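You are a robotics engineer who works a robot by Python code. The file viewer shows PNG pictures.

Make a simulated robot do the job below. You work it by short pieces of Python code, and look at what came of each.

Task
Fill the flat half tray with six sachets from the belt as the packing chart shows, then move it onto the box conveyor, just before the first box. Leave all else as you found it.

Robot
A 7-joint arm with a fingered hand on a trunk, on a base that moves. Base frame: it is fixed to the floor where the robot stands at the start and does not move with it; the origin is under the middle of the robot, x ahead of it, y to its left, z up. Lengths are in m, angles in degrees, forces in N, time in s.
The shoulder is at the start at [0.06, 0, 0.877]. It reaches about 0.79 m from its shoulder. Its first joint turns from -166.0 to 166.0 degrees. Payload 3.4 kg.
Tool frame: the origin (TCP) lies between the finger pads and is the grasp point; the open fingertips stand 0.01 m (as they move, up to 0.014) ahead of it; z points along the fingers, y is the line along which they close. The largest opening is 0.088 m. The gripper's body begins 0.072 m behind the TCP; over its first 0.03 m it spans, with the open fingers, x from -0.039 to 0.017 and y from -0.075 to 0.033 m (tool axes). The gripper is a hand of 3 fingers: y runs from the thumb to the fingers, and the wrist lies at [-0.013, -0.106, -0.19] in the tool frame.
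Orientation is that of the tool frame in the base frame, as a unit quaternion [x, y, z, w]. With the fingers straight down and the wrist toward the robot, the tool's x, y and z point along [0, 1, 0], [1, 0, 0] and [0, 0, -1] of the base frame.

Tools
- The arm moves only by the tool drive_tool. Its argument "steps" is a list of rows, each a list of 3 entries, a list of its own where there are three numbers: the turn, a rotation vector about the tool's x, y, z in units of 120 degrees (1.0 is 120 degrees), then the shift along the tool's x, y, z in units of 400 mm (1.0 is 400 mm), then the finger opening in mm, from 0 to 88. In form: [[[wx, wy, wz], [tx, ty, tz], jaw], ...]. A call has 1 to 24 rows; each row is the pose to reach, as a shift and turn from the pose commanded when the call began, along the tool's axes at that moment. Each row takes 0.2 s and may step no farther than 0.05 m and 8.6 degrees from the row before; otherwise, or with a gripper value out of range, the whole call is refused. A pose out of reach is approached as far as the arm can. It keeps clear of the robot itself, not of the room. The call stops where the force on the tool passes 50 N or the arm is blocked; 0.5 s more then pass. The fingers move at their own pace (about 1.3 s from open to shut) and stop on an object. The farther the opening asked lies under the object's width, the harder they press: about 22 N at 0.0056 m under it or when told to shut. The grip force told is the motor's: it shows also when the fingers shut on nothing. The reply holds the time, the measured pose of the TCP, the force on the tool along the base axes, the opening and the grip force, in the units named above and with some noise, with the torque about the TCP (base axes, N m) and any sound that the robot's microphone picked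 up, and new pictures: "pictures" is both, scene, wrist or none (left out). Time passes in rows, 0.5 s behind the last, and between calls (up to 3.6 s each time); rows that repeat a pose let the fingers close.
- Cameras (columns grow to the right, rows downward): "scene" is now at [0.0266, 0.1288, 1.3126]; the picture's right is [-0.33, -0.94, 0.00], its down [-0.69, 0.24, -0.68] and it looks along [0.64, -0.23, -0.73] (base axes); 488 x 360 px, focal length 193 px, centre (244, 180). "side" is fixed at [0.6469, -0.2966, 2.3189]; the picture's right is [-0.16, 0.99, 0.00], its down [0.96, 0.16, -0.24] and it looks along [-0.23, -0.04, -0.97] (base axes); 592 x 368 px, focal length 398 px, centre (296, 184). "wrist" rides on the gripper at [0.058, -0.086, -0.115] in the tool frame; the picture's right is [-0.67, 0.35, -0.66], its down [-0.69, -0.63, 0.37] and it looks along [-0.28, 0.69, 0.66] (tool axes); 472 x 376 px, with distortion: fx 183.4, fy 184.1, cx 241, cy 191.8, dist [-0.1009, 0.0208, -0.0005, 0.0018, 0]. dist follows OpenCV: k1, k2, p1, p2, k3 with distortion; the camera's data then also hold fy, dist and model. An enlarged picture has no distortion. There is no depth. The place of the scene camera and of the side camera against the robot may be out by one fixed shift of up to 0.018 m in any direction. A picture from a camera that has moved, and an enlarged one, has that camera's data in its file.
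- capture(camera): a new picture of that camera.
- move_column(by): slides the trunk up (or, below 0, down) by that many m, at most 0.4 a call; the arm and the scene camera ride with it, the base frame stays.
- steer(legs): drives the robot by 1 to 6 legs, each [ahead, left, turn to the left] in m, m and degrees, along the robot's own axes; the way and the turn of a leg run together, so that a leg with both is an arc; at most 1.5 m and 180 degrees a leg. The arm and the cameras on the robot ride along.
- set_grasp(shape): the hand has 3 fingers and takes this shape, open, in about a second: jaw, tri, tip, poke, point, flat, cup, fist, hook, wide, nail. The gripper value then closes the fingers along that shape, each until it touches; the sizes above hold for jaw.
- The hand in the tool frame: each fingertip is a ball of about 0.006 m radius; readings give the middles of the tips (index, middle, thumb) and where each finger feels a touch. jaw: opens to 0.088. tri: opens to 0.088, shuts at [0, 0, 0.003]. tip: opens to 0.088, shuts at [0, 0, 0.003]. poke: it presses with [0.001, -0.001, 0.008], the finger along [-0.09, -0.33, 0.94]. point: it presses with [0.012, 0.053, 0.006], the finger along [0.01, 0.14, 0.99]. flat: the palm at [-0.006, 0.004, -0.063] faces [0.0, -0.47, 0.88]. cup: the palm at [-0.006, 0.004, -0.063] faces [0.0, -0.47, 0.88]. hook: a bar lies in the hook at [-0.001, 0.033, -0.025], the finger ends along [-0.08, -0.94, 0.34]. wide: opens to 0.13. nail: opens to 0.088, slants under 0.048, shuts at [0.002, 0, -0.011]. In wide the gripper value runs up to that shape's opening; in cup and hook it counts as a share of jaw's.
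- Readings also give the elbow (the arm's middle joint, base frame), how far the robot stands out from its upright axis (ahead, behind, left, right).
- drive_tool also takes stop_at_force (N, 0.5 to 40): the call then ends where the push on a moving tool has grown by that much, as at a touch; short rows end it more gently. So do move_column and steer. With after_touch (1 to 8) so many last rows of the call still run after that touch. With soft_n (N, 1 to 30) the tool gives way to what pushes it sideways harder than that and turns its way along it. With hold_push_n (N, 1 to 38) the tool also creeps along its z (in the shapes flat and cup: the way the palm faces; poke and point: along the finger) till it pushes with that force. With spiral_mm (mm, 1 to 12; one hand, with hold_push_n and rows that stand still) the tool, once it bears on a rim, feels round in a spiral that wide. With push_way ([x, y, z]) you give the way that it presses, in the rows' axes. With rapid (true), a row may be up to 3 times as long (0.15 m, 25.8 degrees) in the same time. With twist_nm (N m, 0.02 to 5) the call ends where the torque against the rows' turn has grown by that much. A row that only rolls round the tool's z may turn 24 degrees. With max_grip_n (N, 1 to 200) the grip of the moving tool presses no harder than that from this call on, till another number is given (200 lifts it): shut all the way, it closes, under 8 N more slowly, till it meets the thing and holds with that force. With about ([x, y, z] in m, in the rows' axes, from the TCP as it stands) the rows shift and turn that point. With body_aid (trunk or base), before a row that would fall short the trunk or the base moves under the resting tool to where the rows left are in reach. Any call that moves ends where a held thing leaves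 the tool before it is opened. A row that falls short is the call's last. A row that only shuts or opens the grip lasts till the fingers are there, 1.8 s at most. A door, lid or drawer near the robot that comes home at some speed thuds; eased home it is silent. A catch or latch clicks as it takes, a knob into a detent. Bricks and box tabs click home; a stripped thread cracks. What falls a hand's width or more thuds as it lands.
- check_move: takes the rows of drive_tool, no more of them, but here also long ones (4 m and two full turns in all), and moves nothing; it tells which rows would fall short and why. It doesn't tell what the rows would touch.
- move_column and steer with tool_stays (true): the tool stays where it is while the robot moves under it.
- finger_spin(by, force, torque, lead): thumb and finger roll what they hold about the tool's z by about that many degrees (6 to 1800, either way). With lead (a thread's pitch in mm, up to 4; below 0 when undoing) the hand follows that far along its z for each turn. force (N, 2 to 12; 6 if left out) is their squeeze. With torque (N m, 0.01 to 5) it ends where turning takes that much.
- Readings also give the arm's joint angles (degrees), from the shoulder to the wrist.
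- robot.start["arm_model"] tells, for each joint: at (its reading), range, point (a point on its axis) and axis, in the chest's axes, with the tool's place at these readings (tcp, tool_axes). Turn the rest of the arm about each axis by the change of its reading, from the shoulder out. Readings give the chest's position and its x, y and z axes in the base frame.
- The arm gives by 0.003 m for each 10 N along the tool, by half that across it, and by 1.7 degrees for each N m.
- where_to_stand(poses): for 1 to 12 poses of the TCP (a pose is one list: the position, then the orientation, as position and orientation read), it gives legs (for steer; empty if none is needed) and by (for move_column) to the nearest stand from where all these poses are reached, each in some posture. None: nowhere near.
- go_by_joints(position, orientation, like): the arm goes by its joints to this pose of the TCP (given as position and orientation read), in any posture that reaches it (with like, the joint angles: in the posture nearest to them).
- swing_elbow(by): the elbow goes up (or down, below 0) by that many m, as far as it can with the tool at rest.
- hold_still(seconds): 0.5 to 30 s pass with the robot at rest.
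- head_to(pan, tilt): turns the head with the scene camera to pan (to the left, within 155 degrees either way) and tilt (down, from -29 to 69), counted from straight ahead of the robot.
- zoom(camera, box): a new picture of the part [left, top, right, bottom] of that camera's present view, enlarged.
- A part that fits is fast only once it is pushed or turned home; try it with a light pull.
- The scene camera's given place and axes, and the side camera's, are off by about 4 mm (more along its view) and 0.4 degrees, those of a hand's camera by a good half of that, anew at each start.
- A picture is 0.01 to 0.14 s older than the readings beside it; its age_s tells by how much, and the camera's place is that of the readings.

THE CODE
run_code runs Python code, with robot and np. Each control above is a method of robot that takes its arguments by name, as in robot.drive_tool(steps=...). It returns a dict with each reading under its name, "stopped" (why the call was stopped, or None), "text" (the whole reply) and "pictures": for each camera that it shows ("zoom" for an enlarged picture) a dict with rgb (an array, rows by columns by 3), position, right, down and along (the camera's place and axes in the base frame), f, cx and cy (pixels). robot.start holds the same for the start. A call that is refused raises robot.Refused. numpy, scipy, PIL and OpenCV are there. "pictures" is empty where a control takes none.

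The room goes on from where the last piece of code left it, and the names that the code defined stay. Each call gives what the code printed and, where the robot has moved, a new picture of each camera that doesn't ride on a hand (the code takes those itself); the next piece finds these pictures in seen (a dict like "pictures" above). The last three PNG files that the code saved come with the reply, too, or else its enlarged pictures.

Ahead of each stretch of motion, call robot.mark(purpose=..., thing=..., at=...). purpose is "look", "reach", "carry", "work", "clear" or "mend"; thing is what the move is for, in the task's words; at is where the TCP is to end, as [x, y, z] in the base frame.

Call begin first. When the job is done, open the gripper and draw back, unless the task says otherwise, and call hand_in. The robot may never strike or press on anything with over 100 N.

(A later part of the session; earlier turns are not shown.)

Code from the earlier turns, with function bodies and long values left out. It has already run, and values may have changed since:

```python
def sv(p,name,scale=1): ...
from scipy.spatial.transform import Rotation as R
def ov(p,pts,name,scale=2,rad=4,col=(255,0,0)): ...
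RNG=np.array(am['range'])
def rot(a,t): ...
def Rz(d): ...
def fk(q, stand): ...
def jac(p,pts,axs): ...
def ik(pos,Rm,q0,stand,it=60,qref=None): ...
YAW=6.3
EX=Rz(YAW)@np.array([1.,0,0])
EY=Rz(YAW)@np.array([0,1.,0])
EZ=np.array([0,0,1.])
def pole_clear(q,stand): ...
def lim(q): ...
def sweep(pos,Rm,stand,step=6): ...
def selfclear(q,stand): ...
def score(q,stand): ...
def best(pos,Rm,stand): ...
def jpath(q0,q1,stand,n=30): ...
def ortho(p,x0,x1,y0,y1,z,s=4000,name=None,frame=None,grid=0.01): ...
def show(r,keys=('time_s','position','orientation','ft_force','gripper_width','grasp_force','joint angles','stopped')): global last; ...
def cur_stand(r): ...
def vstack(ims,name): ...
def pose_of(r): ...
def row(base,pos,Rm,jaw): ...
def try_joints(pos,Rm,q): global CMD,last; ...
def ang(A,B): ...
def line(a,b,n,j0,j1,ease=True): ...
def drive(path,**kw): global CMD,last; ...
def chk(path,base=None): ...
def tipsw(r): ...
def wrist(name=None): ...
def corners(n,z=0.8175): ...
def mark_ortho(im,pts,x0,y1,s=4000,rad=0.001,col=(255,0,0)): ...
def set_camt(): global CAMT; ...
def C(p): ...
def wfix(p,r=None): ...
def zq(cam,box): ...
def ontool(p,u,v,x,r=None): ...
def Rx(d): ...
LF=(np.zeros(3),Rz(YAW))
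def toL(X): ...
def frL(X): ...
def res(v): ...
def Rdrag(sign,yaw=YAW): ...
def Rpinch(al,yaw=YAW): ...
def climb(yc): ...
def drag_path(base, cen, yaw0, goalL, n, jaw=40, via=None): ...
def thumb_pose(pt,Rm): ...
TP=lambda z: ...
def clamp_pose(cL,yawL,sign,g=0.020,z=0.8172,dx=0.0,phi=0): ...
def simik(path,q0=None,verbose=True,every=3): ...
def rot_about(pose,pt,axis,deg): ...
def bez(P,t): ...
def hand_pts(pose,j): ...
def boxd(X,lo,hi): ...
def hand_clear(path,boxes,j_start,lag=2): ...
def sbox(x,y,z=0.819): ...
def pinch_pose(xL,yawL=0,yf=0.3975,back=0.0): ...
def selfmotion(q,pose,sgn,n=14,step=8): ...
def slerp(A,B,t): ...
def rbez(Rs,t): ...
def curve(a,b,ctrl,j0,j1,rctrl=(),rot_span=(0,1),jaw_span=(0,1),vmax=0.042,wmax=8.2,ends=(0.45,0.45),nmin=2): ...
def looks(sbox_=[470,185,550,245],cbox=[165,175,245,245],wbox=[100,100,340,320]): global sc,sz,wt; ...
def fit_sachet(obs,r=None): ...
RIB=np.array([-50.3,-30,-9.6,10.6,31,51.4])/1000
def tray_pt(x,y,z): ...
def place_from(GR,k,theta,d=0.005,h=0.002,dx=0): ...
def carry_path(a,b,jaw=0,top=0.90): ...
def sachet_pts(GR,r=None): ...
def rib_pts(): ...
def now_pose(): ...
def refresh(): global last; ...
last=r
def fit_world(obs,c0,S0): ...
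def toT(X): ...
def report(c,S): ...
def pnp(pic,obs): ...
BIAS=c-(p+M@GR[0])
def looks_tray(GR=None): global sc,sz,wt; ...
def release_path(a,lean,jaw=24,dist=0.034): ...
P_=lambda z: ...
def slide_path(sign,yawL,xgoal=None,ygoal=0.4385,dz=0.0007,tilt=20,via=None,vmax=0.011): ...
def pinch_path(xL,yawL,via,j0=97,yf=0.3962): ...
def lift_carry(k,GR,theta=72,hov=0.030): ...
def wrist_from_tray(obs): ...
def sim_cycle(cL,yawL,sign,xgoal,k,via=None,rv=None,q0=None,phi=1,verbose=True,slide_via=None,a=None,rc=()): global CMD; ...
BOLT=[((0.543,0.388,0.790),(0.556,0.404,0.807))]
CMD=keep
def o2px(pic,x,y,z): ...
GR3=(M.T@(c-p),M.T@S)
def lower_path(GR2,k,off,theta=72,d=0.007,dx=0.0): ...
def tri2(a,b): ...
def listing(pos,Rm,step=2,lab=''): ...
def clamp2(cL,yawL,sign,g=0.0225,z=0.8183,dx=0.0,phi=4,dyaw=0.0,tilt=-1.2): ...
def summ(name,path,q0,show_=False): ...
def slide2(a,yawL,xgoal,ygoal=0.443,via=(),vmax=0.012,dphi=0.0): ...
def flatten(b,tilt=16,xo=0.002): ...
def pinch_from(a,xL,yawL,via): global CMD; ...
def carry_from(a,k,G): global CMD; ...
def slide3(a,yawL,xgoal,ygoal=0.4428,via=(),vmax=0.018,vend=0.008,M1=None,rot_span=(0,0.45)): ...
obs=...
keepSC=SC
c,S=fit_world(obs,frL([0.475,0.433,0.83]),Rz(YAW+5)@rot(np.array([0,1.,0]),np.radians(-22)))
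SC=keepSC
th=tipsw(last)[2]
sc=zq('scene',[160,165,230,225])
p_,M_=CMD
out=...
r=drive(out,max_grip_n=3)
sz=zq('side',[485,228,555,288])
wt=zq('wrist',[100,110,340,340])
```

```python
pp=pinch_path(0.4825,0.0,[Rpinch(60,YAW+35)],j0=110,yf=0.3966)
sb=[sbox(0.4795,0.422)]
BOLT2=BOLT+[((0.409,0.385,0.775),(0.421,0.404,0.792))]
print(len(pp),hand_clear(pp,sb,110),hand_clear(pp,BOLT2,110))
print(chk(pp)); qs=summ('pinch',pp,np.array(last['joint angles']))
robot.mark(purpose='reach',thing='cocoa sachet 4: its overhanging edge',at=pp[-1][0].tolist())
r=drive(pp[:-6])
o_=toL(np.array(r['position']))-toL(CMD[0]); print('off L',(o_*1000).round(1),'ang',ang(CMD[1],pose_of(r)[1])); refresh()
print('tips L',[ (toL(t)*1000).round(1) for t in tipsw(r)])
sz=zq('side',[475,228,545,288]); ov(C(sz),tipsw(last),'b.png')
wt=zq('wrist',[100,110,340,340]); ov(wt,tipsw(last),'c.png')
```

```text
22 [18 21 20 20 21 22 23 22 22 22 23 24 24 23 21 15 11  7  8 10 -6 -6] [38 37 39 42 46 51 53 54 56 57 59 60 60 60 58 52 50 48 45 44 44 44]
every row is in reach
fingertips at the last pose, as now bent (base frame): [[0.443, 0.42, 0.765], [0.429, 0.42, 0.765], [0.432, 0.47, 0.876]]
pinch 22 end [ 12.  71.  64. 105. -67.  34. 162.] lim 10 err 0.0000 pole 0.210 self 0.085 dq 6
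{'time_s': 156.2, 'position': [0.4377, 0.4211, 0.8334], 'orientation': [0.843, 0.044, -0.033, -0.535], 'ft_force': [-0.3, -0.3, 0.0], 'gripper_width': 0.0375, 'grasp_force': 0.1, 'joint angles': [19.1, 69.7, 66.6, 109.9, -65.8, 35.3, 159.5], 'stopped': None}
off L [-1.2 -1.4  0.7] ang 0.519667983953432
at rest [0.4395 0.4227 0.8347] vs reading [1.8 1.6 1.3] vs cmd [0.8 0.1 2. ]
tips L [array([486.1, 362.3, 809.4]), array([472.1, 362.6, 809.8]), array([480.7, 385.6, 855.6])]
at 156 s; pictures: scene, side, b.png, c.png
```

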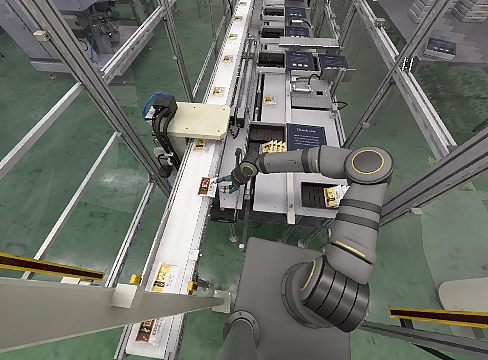

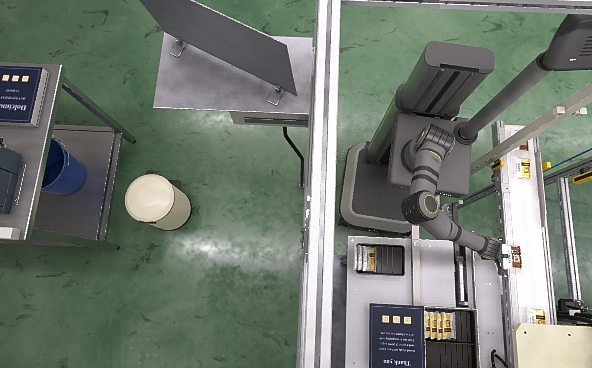

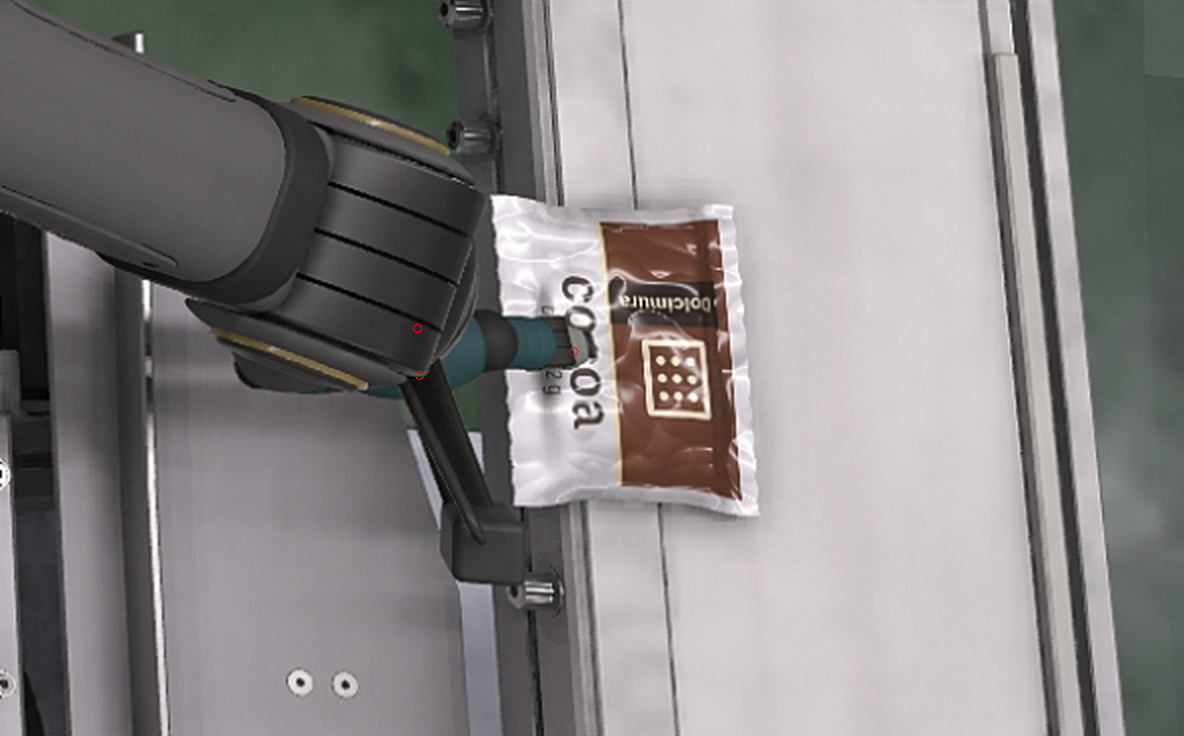

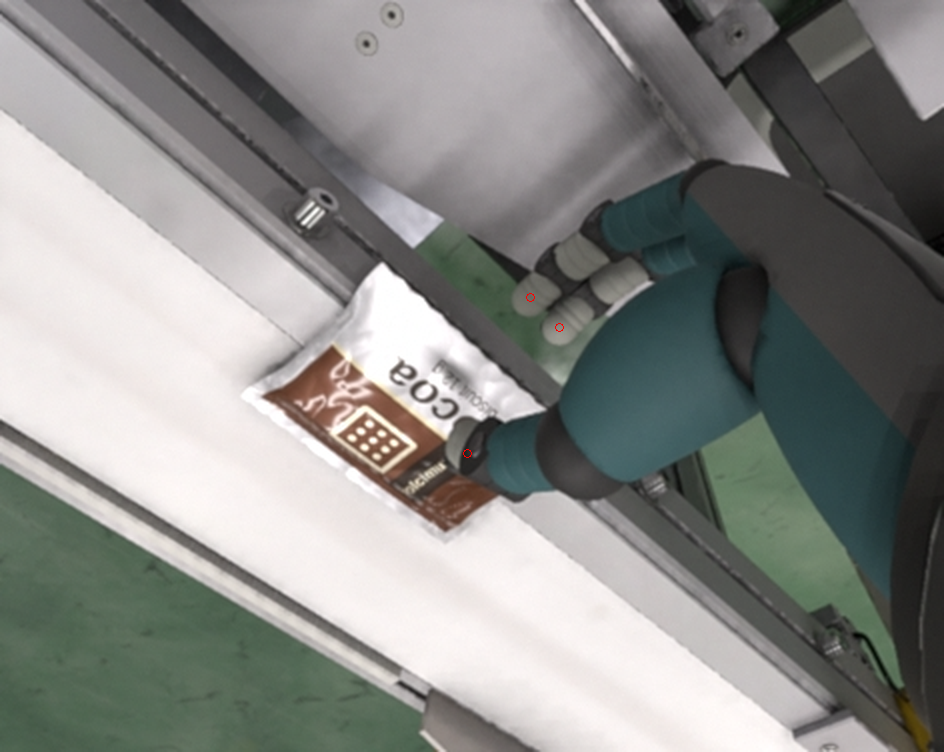

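```python
rest=[(w[0]-EZ*0.0012+EX*0.0005,w[1],w[2]) for w in pp[-6:]]
r=drive(rest,max_grip_n=4)
print(r['text'][:560])
print('tips L',[ (toL(t)*1000).round(1) for t in tipsw(r)])
sz=zq('side',[475,228,545,288]); ortho(sz,0.40,0.57,0.36,0.50,0.819,s=6000,frame=LF,grid=0.005,name='b.png')
wt=zq('wrist',[100,110,340,340]); ov(wt,sachet_pts(GR3),'c.png')
```

```text
{'time_s': 159.4, 'position': [0.4352, 0.4475, 0.817], 'orientation': [0.844, 0.045, -0.032, -0.534], 'ft_force': [0.7, -3.5, 0.4], 'gripper_width': 0.0039, 'grasp_force': 3.5, 'joint angles': [12.8, 71.3, 64.4, 105.5, -67.2, 34.5, 162.2], 'stopped': None}
time_s: 159.4
position: [0.4352, 0.4475, 0.817]
orientation: [0.844, 0.045, -0.032, -0.534]
ft_force: [0.7, -3.5, 0.4]
mean force: [0.17, -4.02, -0.08]
ft_torque: [0.02, -0.02, 0.02]
gripper_width: 0.0039
grasp_force: 3.5
shape: wide
fingertips: [[0.0053, 0.0082, 0.0039], [-0.0083, 0.0096, 0.0038], [-0.0005, -0.0108, 0.0029]]
touch: [[0.0046, 0.0045, 0.0019], [-0.0096, 0.0076, 0.0086], [-0.0008, -0.0067, 0.0042]]
joint angles: [12.8, 71.3, 64.4, 105.5, -67.2, 34.5, 162.2]
elbow: [0.3833, 0.0464, 1.1359]
joints allow a turn about the tool's z of: [130.0, 
tips L [array([486.9, 397.1, 807.9]), array([473.3, 396.4, 806.7]), array([481.2, 404.3, 825.5])]
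at 159 s; pictures: scene, side, b.png, c.png
```

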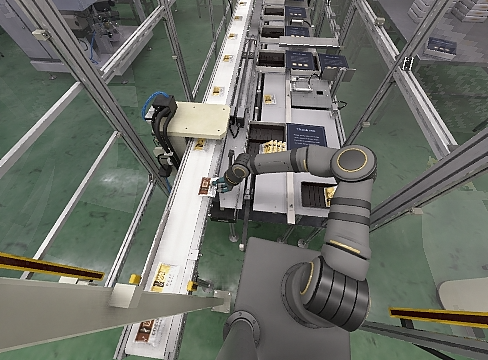

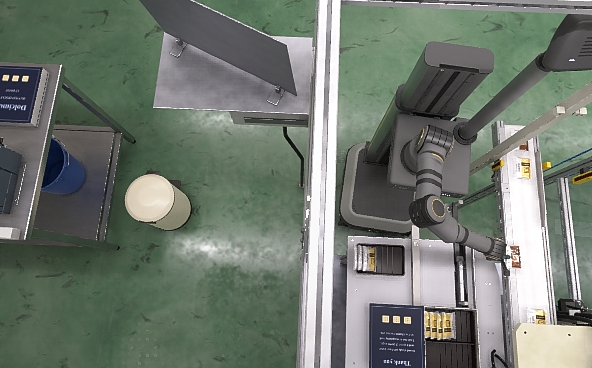

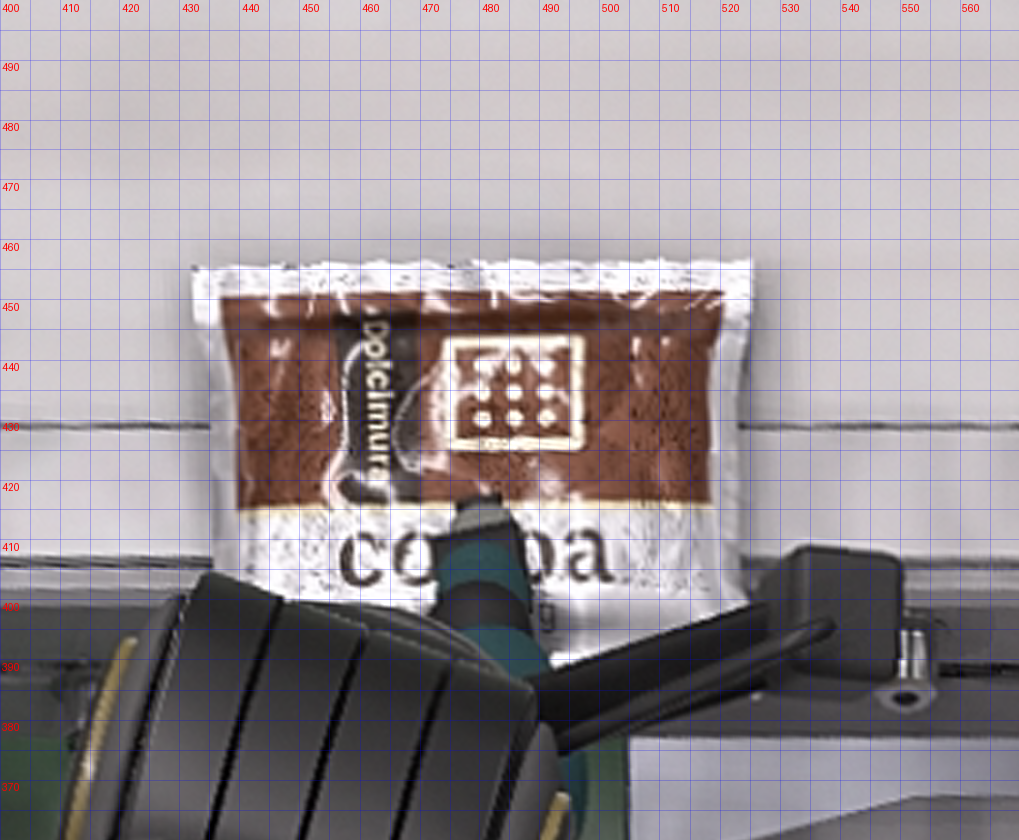

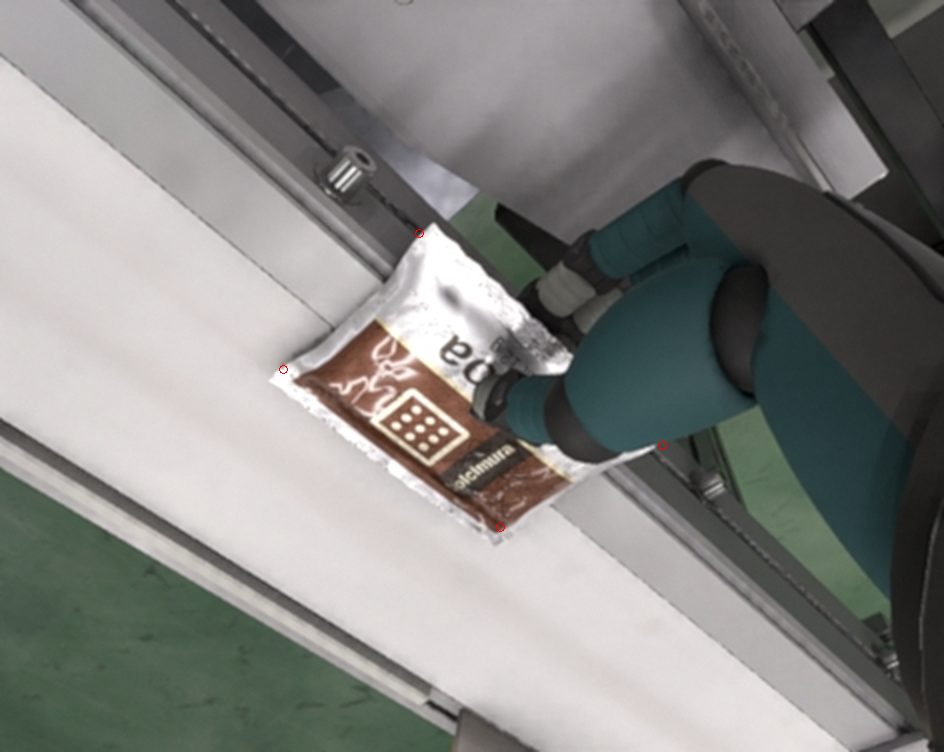

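```python
GRc=(np.array([-0.0012,-0.0065,0.021]),R.from_matrix([[0.9964,-0.02,-0.082],[-0.084,-0.152,-0.985],[0.007,0.988,-0.153]]).as_matrix())
path,plc=lift_carry(3,GRc,hov=0.028)
path[0]=(path[0][0]-EY*0.0007,path[0][1],0)
qs=summ('carry',path,np.array(last['joint angles']))
robot.mark(purpose='carry',thing='cocoa sachet 4 into the tray',at=plc[0].tolist())
r=drive(path,max_grip_n=4)
print(r['text'][:500])
looks_tray(GRc)
```

```text
carry 18 end [ 52.  49.  58. 113. -79.  70. 136.] lim 10 err 0.0000 pole 0.251 self 0.087 dq 5
{'time_s': 164.3, 'position': [0.5151, -0.0273, 0.8393], 'orientation': [0.997, 0.013, -0.004, -0.082], 'ft_force': [0.4, -0.8, -0.2], 'gripper_width': 0.0043, 'grasp_force': 4.1, 'joint angles': [52.6, 49.4, 57.0, 112.9, -79.6, 69.0, 136.0], 'stopped': None}
time_s: 164.3
position: [0.5151, -0.0273, 0.8393]
orientation: [0.997, 0.013, -0.004, -0.082]
ft_force: [0.4, -0.8, -0.2]
ft_torque: [-0.01, 0.01, -0.03]
gripper_width: 0.0043
grasp_force: 4.1
shape: wide
fingertips: [[0.0055, 0.0069, 0.0033], [-0.0087, 0.008, 0.0033], [-0.0005, -0.0108, 0.0029]]
touch: [[0.0046, 0.0028, 0.0033], [-0.0088, 0.0027, 0.0026], [-0.0001, -0.0072, 0.0043]]
joint angles: [52.6, 49.4, 57.0, 112.9, -79.6, 69.0, 136.0]
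elbow: [0.2788, -0.076, 1.2255]
joints allow a turn a
at 164 s; pictures: scene, side, b.png, c.png, a.png
```

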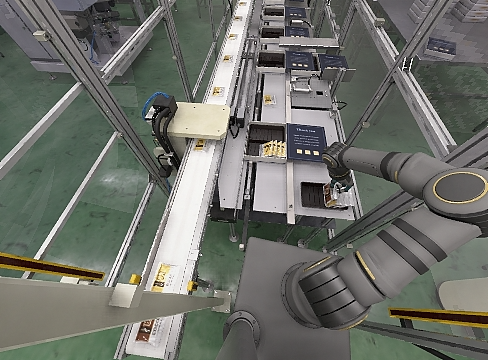

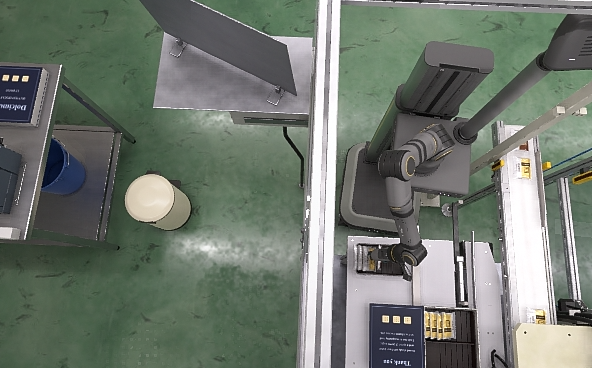

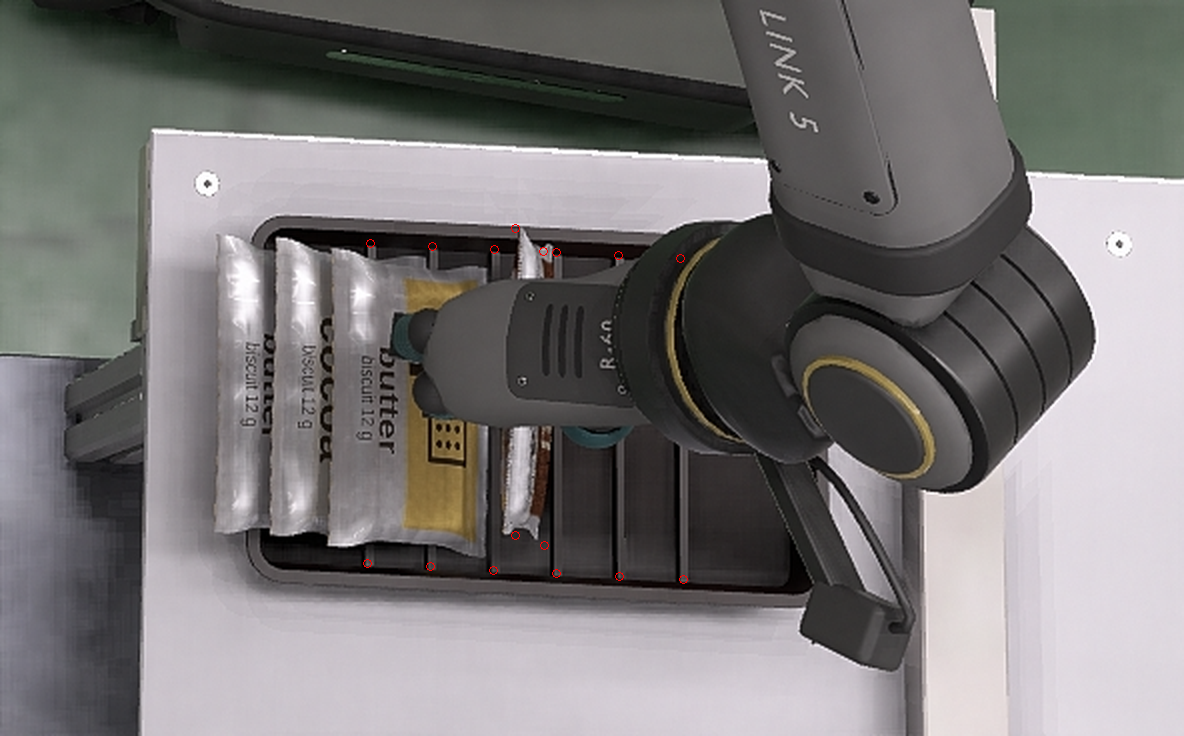

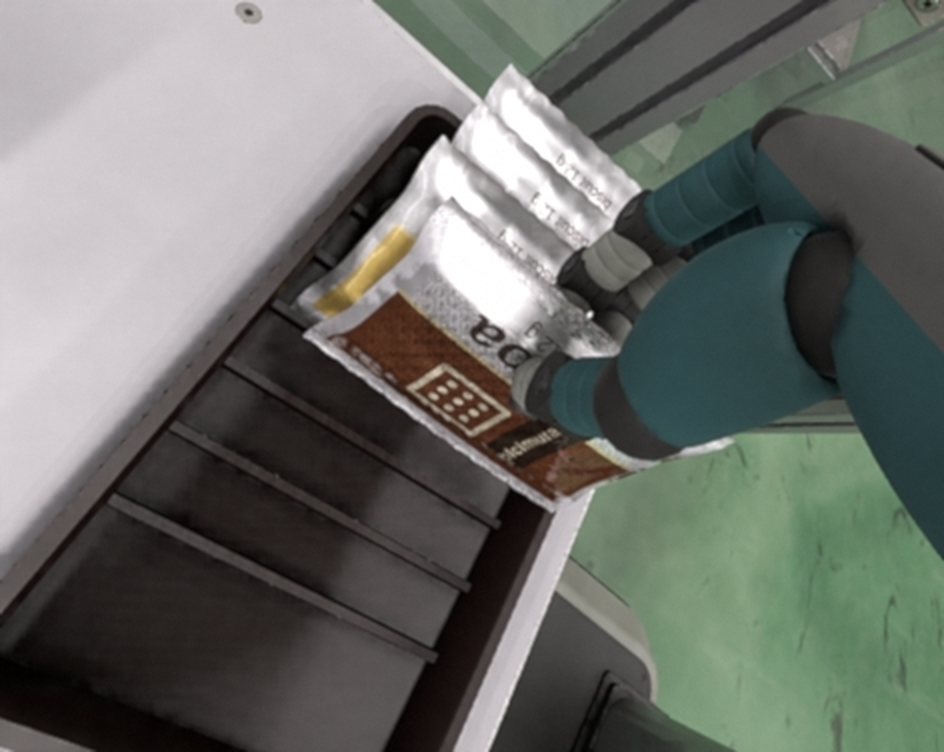

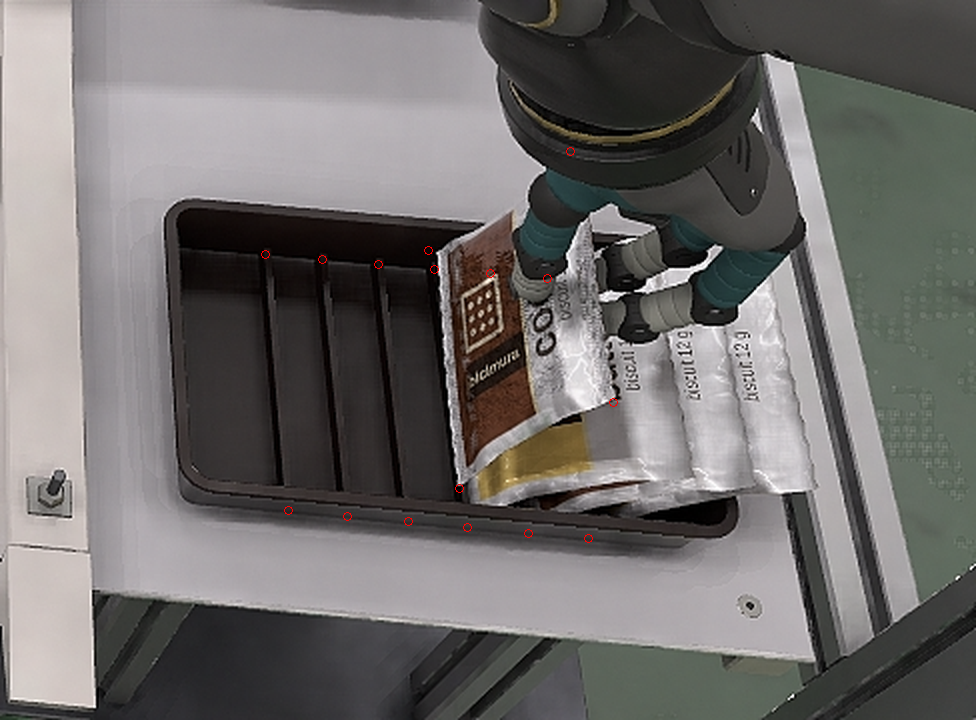

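```python
ro=[(tray_pt(0.0515,RIB[k],0.7587),u,v) for k,(u,v) in {5:(111,498),4:(171,424),3:(226,360),2:(272,304)}.items()]+[(tray_pt(-0.0515,RIB[k],0.7587),u,v) for k,(u,v) in {3:(500,524),4:(470,586),5:(437,655)}.items()]
wq=wrist_from_tray(ro)
obs=[('c+',sc,436,252),('c-',sc,460,489),('w-',sc,614,401),('w-',sz,521,226),('w+',sz,503,535),('c+',sz,535,540),('c-',sz,552,246),('c+',wq,304,334),('c-',wq,553,512),('w+',wq,451,200)]
p,M=pose_of(last); c,S=fit_world(obs,p+BIAS+M@GRc[0],M@GRc[1]); report(c,S)
GR2=(M.T@(c-BIAS-p),M.T@S); print(GR2); off=np.array(last['position'])-CMD[0]; print('off',off)
path,plc=lower_path(GR2,3,off*[1,1,0.5])
```

```text
shift mm [-2.9  4.4  0.7] rot [-0.17  0.03  0.29] [-0.1  0.2  0.6  0.1  0.1 -0.3  0.6 -0.7 -0.6 -0.2 -0.4  0.2 -0.4  0.8]
res [ 0.5  1.  -0.6 -0.2  0.2 -0.4  0.1 -0.5  0.7 -1.1  0.7 -0.5  0.  -0.4 -0.5 -0.2 -0.5 -0.8 -0.5 -1.5]
c+ [ 41.7  -0.9 784.6]
c- [-51.1   3.4 787.3]
w+ [ 42.7 -24.5 853.7]
w- [-50.2 -20.2 856.4]
tilt 71.2
(array([-0.0026, -0.006 ,  0.0187]), array([[ 0.9991, -0.0339, -0.027 ],
       [-0.0322, -0.1622, -0.9862],
       [ 0.0291,  0.9862, -0.1632]]))
off [-0.0027 -0.0012 -0.0024]
[ 44.   0. 783.] [-49.   2. 784.]
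[ 45.   2. 777.] [-48.   2. 777.]
[ 46.   2. 770.] [-47.   2. 770.]
[ 46.   2. 762.] [-47.   2. 762.]
[ 46.   2. 757.] [-47.   2. 757.]
[ 47.   2. 755.] [-46.   2. 755.]
at 164 s; pictures: none, as the robot has not moved
```

```python
path,plc=lower_path(GR2,3,off*[0.9,1,0.9])
r=drive(path,max_grip_n=4)
print([ (toT(x+BIAS)*1000).round(1) for x in sachet_pts(GR2)])
looks_tray(GR2)
```

```text
[ 44.   0. 782.] [-49.   3. 783.]
[ 45.   2. 777.] [-48.   2. 777.]
[ 46.   2. 770.] [-47.   2. 770.]
[ 46.   2. 762.] [-47.   2. 762.]
[ 46.   2. 757.] [-47.   2. 757.]
[ 47.   2. 755.] [-46.   2. 755.]
{'time_s': 166.0, 'position': [0.5205, -0.026, 0.8097], 'orientation': [0.996, 0.035, 0.008, -0.076], 'ft_force': [-0.1, -0.3, -1.0], 'gripper_width': 0.0043, 'grasp_force': 3.4, 'joint angles': [49.4, 52.6, 52.6, 113.1, -85.9, 65.4, 139.7], 'stopped': None}
[array([ 47.8,   0.9, 755.9]), array([-45.2,   1.3, 756.1]), array([ 47.9, -21.7, 825.3]), array([-45.1, -21.3, 825.6])]
at 166 s; pictures: scene, side, b.png, c.png, a.png
```

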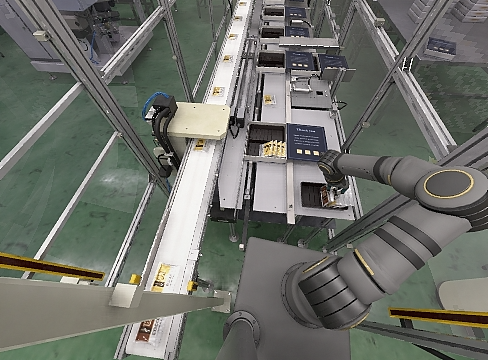

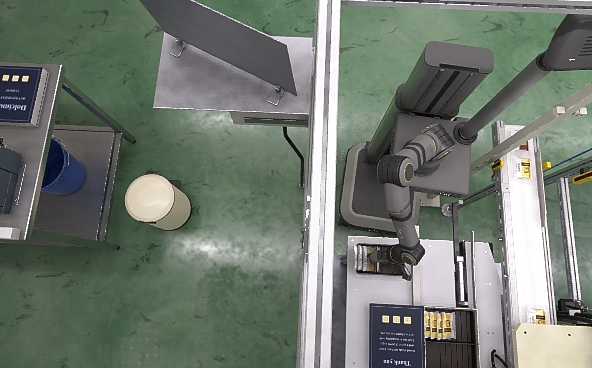

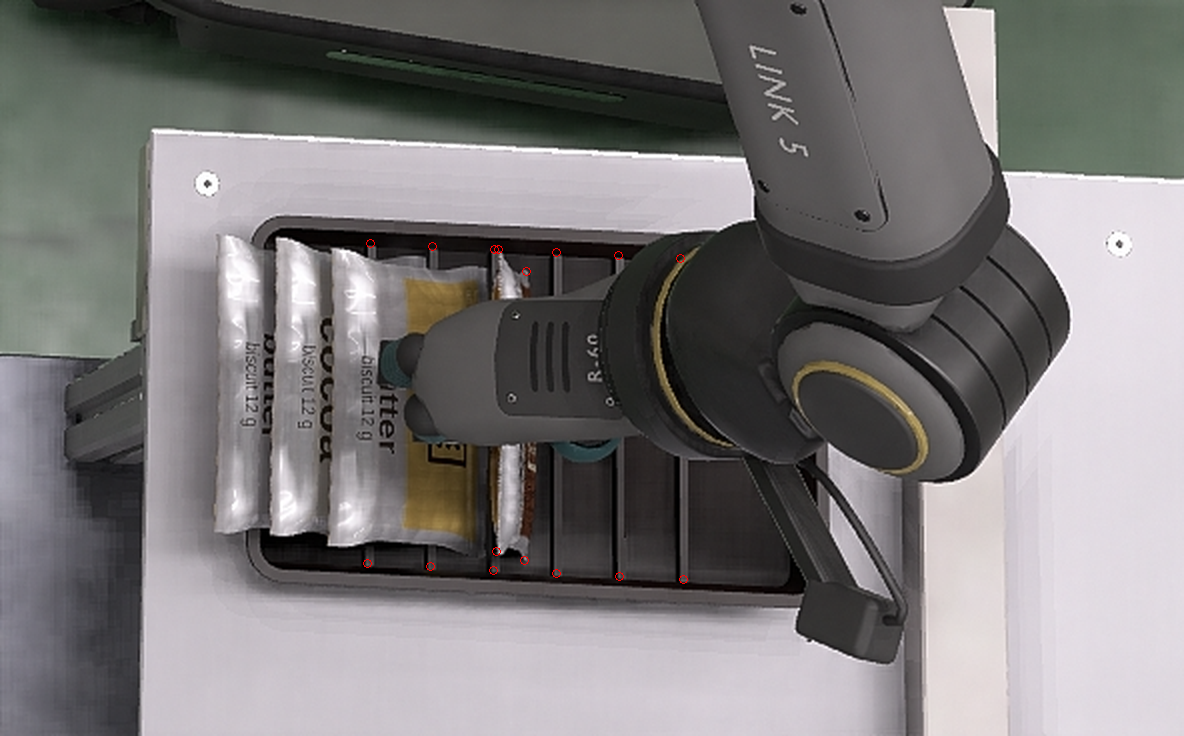

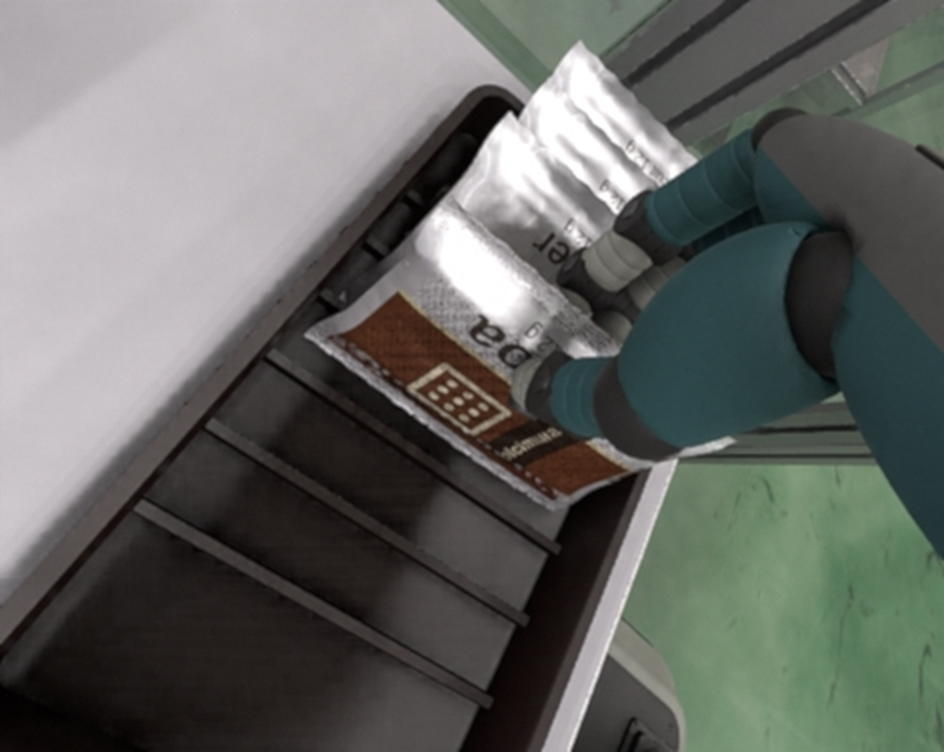

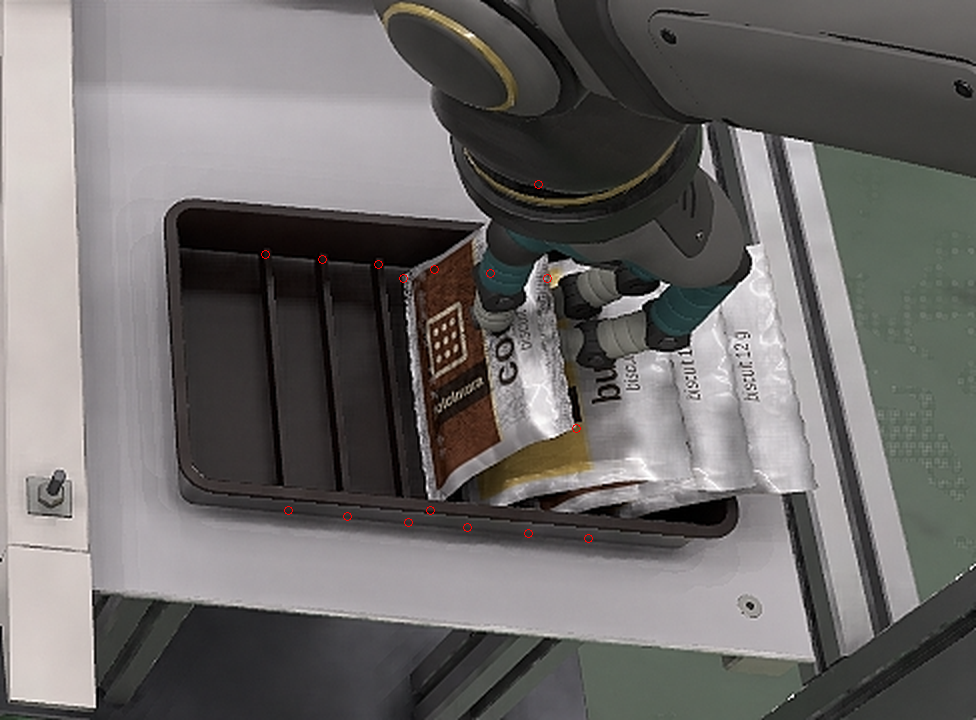

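```python
def sweep2(pos,Rm,step=8):
    st_=cur_stand(last); qs=sweep(pos,Rm,st_,step=step); out=[]
    # all wrist branches of each arm posture
    arm=[]
    for q in qs:
        if not any(np.abs(a[:4]-q[:4]).max()<7 for a in arm): arm.append(q)
    b=np.degrees(np.arctan2(pos[1]-st_[1],pos[0]-st_[0]))
    global RNG
    keep=RNG.copy(); RNG=RNG.copy(); RNG[4]=[-720,720]; RNG[6]=[-720,720]
    try:
        q0=arm[len(arm)//2]; arm=[q0]
        for sgn in (1,-1):
            qq=q0.copy(); prev=None
            for k in range(60):
                p,M,pts,axs=fk(qq,st_); n=np.linalg.svd(jac(p,pts,axs))[2][-1]
                if prev is None: n*=sgn
                elif n@prev<0: n=-n
                prev=n; qq,e=ik(pos,Rm,qq+n*step*1.5,st_,it=6)
                if e>1e-3 or lim(qq).min()<1 or abs(qq[2])>100: break
                arm.append(qq)
    finally: RNG=keep
    wr=lambda a:(a+180)%360-180
    arm.sort(key=lambda q:q[2]); prev=None
    for q in arm:
        if prev is not None and abs(q[2]-prev)<12: continue
        prev=q[2]
        if q[5]<0: q=np.r_[q[:4],q[4]+180,-q[5],q[6]+180]
        print('  ',q[:4].round(0),'A',np.round([wr(q[4]),q[5],wr(q[6])]),'B',np.round([wr(q[4]+180),-q[5],wr(q[6]+180)]),'pole %.3f self %.3f'%(pole_clear(q,st_),selfclear(q,st_)),'elb',fk(q,st_)[2][3].round(2))
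for lab,ps in (('tray',CMD),('pinch .34',pinch_pose(0.34)),('pinch .39',pinch_pose(0.39)),('pinch .29',pinch_pose(0.29)),('T+ rail .35',clamp2((0.35,0.42),0,-1,phi=-10)),('T+ belt .35',clamp2((0.35,0.487),0,-1,phi=0))):
    print(lab); sweep2(*ps[:2])
print('J7 axis in tool',pose_of(last)[1].T@fk(np.array(last['joint angles']),cur_stand(last))[3][6])
```

```text
7 1.1 ]
   [-49.  61. -61. 113.] A [41. 33. 57.] B [-139.  -33. -123.] pole 0.217 self 0.103 elb [0.31 0.23 1.19]
   [-37.  48. -46. 113.] A [ 8. 27. 82.] B [-172.  -27.  -98.] pole 0.240 self 0.102 elb [0.31 0.18 1.23]
   [-26.  41. -33. 113.] A [-16.  28. 101.] B [164. -28. -79.] pole 0.249 self 0.102 elb [0.31 0.14 1.25]
   [-11.  37. -16. 113.] A [-38.  32. 117.] B [142. -32. -63.] pole 0.250 self 0.102 elb [0.31 0.1  1.26]
   [  2.  36.  -2. 113.] A [-50.  36. 125.] B [130. -36. -55.] pole 0.250 self 0.103 elb [0.31 0.07 1.26]
   [ 15.  36.  13. 113.] A [-60.  42. 131.] B [120. -42. -49.] pole 0.250 self 0.103 elb [0.31 0.03 1.26]
   [ 29.  39.  28. 113.] A [-69.  49. 136.] B [111. -49. -44.] pole 0.250 self 0.103 elb [ 0.3  -0.    1.25]
   [ 41.  45.  42. 113.] A [-79.  57. 139.] B [101. -57. -41.] pole 0.250 self 0.103 elb [ 0.3  -0.04  1.24]
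   [ 52.  55.  55. 113.] A [-88.  68. 140.] B [ 92. -68. -40.] pole 0.250 self 0.102 elb [ 0.29 -0.08  1.21]
   [ 62.  74.  71. 113.] A [-103.   86.  138.] B [ 77. -86. -42.] pole 0.250 self 0.103 elb [ 0.28 -0.14  1.13]
   [ 68. 103.  86. 113.] A [-126.  109.  128.] B [  54. -109.  -52.] pole 0.250 self 0.102 elb [ 0.26 -0.15  1.01]
pinch .34
   [-135.  114.  -80.  133.] A [142. 100.  91.] B [ -38. -100.  -89.] pole 0.022 self -0.038 elb [-0.01  0.26  0.96]
   [-121.   66.  -66.  133.] A [117.  67.  64.] B [ -63.  -67. -116.] pole 0.006 self -0.007 elb [0.03 0.3  1.16]
   [-107.   47.  -52.  133.] A [109.  48.  54.] B [ -71.  -48. -126.] pole 0.025 self 0.021 elb [0.1  0.28 1.24]
   [-94.  38. -39. 133.] A [105.  38.  50.] B [ -75.  -38. -130.] pole 0.060 self 0.056 elb [0.14 0.25 1.26]
   [-79.  32. -24. 133.] A [103.  29.  46.] B [ -77.  -29. -134.] pole 0.096 self 0.084 elb [0.18 0.23 1.28]
   [-63.  30.  -8. 133.] A [102.  22.  42.] B [ -78.  -22. -138.] pole 0.131 self 0.084 elb [0.21 0.21 1.28]
   [-47.  30.   7. 133.] A [101.  15.  38.] B [ -79.  -15. -142.] pole 0.164 self 0.084 elb [0.23 0.19 1.28]
   [-32.  32.  22. 133.] A [104.   9.  31.] B [ -76.   -9. -149.] pole 0.182 self 0.084 elb [0.26 0.17 1.28]
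   [-20.  36.  35. 133.] A [139.   2.  -9.] B [-41.  -2. 171.] pole 0.172 self 0.084 elb [0.29 0.15 1.27]
   [ -4.  45.  51. 133.] A [-102.   11. -135.] B [ 78. -11.  45.] pole 0.184 self 0.084 elb [0.33 0.11 1.24]
   [ 10.  64.  65. 133.] A [-103.   29. -148.] B [ 77. -29.  32.] pole 0.182 self 0.084 elb [0.37 0.06 1.17]
   [ 23. 104.  78. 133.] A [-115.   64. -164.] B [ 65. -64.  16.] pole 0.177 self 0.084 elb [0.37 0.   1.  ]
pinch .39
   [-121.  110.  -83.  124.] A [138.  99.  84.] B [-42. -99. -96.] pole -0.004 self -0.006 elb [0.03 0.3  0.98]
   [-111.   71.  -68.  124.] A [115.  71.  64.] B [ -65.  -71. -116.] pole -0.015 self 0.023 elb [0.07 0.32 1.14]
   [-98.  52. -53. 124.] A [104.  53.  56.] B [ -76.  -53. -124.] pole 0.025 self 0.054 elb [0.13 0.29 1.22]
   [-86.  42. -40. 124.] A [98. 42. 54.] B [ -82.  -42. -126.] pole 0.066 self 0.077 elb [0.16 0.27 1.25]
   [-72.  36. -25. 124.] A [92. 33. 52.] B [ -88.  -33. -128.] pole 0.106 self 0.084 elb [0.2  0.24 1.26]
   [-57.  34. -10. 124.] A [86. 25. 52.] B [ -94.  -25. -128.] pole 0.144 self 0.084 elb [0.23 0.22 1.27]
   [-42.  33.   6. 124.] A [79. 18. 55.] B [-101.  -18. -125.] pole 0.179 self 0.084 elb [0.26 0.19 1.27]
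   [-30.  35.  19. 124.] A [68. 12. 62.] B [-112.  -12. -118.] pole 0.211 self 0.084 elb [0.28 0.17 1.27]
   [-17.  39.  32. 124.] A [35.  6. 90.] B [-145.   -6.  -90.] pole 0.233 self 0.084 elb [0.3  0.15 1.26]
   [ -5.  45.  45. 124.] A [-52.   8. 170.] B [128.  -8. -10.] pole 0.218 self 0.084 elb [0.33 0.11 1.24]
   [  8.  58.  59. 124.] A [ -83.   21. -168.] B [ 97. -21.  12.] pole 0.221 self 0.084 elb [0.36 0.07 1.19]
   [ 18.  79.  71. 124.] A [ -97.   41. -168.] B [ 83. -41.  12.] pole 0.221 self 0.084 elb [0.39 0.02 1.11]
pinch .29
   [-149.  113.  -76.  139.] A [143.  97.  96.] B [-37. -97. -84.] pole 0.041 self -0.029 elb [-0.06  0.22  0.96]
   [-129.   57.  -63.  139.] A [119.  57.  63.] B [ -61.  -57. -117.] pole 0.020 self -0.040 elb [0.01 0.27 1.2 ]
   [-113.   39.  -48.  139.] A [115.  40.  51.] B [ -65.  -40. -129.] pole 0.048 self 0.001 elb [0.08 0.25 1.26]
   [-98.  32. -34. 139.] A [115.  31.  44.] B [ -65.  -31. -136.] pole 0.071 self 0.041 elb [0.13 0.24 1.28]
   [-83.  28. -19. 139.] A [117.  25.  37.] B [ -63.  -25. -143.] pole 0.098 self 0.076 elb [0.16 0.22 1.29]
   [-68.  27.  -4. 139.] A [121.  19.  29.] B [ -59.  -19. -151.] pole 0.124 self 0.084 elb [0.19 0.21 1.29]
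   [-54.  27.   9. 139.] A [128.  15.  18.] B [ -52.  -15. -162.] pole 0.134 self 0.084 elb [0.21 0.2  1.29]
   [-39.  29.  24. 139.] A [146.  10.  -4.] B [-34. -10. 176.] pole 0.129 self 0.084 elb [0.24 0.18 1.28]
   [-25.  33.  37. 139.] A [-176.    8.  -46.] B [  4.  -8. 134.] pole 0.128 self 0.084 elb [0.27 0.16 1.27]
   [-11.  41.  50. 139.] A [-132.   13.  -98.] B [ 48. -13.  82.] pole 0.137 self 0.084 elb [0.31 0.13 1.25]
   [  4.  60.  64. 139.] A [-116.   30. -127.] B [ 64. -30.  53.] pole 0.137 self 0.084 elb [0.36 0.09 1.19]
   [ 23. 116.  77. 139.] A [-126.   75. -160.] B [ 54. -75.  20.] pole 0.135 self 0.084 elb [0.35 0.01 0.95]
T+ rail .35
   [-95.  86. -73.  77.] A [  99.  110. -169.] B [ -81. -110.   11.] pole 0.022 self 0.053 elb [0.14 0.34 1.08]
   [-91.  75. -60.  77.] A [  85.  101. -169.] B [ -95. -101.   11.] pole 0.032 self 0.062 elb [0.16 0.33 1.12]
   [-84.  67. -46.  77.] A [  72.   92. -168.] B [-108.  -92.   12.] pole 0.053 self 0.076 elb [0.18 0.32 1.15]
   [-75.  61. -31.  77.] A [  60.   84. -164.] B [-120.  -84.   16.] pole 0.081 self 0.091 elb [0.21 0.3  1.17]
   [-65.  57. -16.  77.] A [  48.   78. -159.] B [-132.  -78.   21.] pole 0.112 self 0.101 elb [0.24 0.28 1.19]
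   [-55.  56.   0.  77.] A [  35.   73. -153.] B [-145.  -73.   27.] pole 0.146 self 0.101 elb [0.27 0.26 1.19]
   [-44.  57.  16.  77.] A [  22.   69. -147.] B [-158.  -69.   33.] pole 0.169 self 0.101 elb [0.29 0.24 1.19]
   [-35.  60.  30.  77.] A [   9.   67. -139.] B [-171.  -67.   41.] pole 0.169 self 0.101 elb [0.32 0.22 1.17]
   [-27.  66.  44.  77.] A [  -6.   67. -130.] B [174. -67.  50.] pole 0.169 self 0.101 elb [0.34 0.21 1.16]
   [-20.  73.  57.  77.] A [ -21.   69. -122.] B [159. -69.  58.] pole 0.169 self 0.101 elb [0.36 0.19 1.13]
   [-15.  82.  70.  77.] A [ -36.   73. -114.] B [144. -73.  66.] pole 0.169 self 0.101 elb [0.37 0.17 1.09]
   [-13.  93.  82.  77.] A [ -51.   79. -107.] B [129. -79.  73.] pole 0.169 self 0.101 elb [0.38 0.16 1.05]
   [-12. 104.  94.  77.] A [ -65.   87. -102.] B [115. -87.  78.] pole 0.169 self 0.101 elb [0.37 0.16 1.01]
T+ belt .35
   [-79.  97. -89.  32.] A [ 118.  112. -135.] B [ -62. -112.   45.] pole 0.105 self 0.092 elb [0.21 0.32 1.04]
   [-78.  92. -73.  32.] A [ 101.  108. -137.] B [ -79. -108.   43.] pole 0.098 self 0.093 elb [0.22 0.32 1.05]
   [-76.  87. -57.  32.] A [  85.  104. -137.] B [ -95. -104.   43.] pole 0.096 self 0.096 elb [0.22 0.32 1.07]
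   [-73.  84. -40.  32.] A [  69.  100. -136.] B [-111. -100.   44.] pole 0.098 self 0.100 elb [0.23 0.32 1.08]
   [-68.  81. -24.  32.] A [  53.   97. -134.] B [-127.  -97.   46.] pole 0.104 self 0.101 elb [0.24 0.31 1.08]
   [-63.  80.  -7.  32.] A [  37.   94. -131.] B [-143.  -94.   49.] pole 0.115 self 0.101 elb [0.25 0.31 1.09]
   [-59.  80.  10.  32.] A [  21.   92. -128.] B [-159.  -92.   52.] pole 0.128 self 0.101 elb [0.26 0.3  1.08]
   [-54.  81.  27.  32.] A [   5.   91. -124.] B [-175.  -91.   56.] pole 0.142 self 0.101 elb [0.27 0.29 1.08]
   [-50.  84.  43.  32.] A [ -11.   91. -120.] B [169. -91.  60.] pole 0.158 self 0.101 elb [0.28 0.29 1.07]
   [-47.  88.  59.  32.] A [ -27.   92. -116.] B [153. -92.  64.] pole 0.173 self 0.101 elb [0.29 0.28 1.06]
   [-45.  93.  76.  32.] A [ -44.   95. -112.] B [136. -95.  68.] pole 0.185 self 0.101 elb [0.29 0.28 1.05]
   [-44.  98.  92.  32.] A [ -60.   98. -109.] B [120. -98.  71.] pole 0.189 self 0.101 elb [0.29 0.28 1.04]
J7 axis in tool [0.0009 0.6004 0.7997]
at 166 s; pictures: none, as the robot has not moved
```

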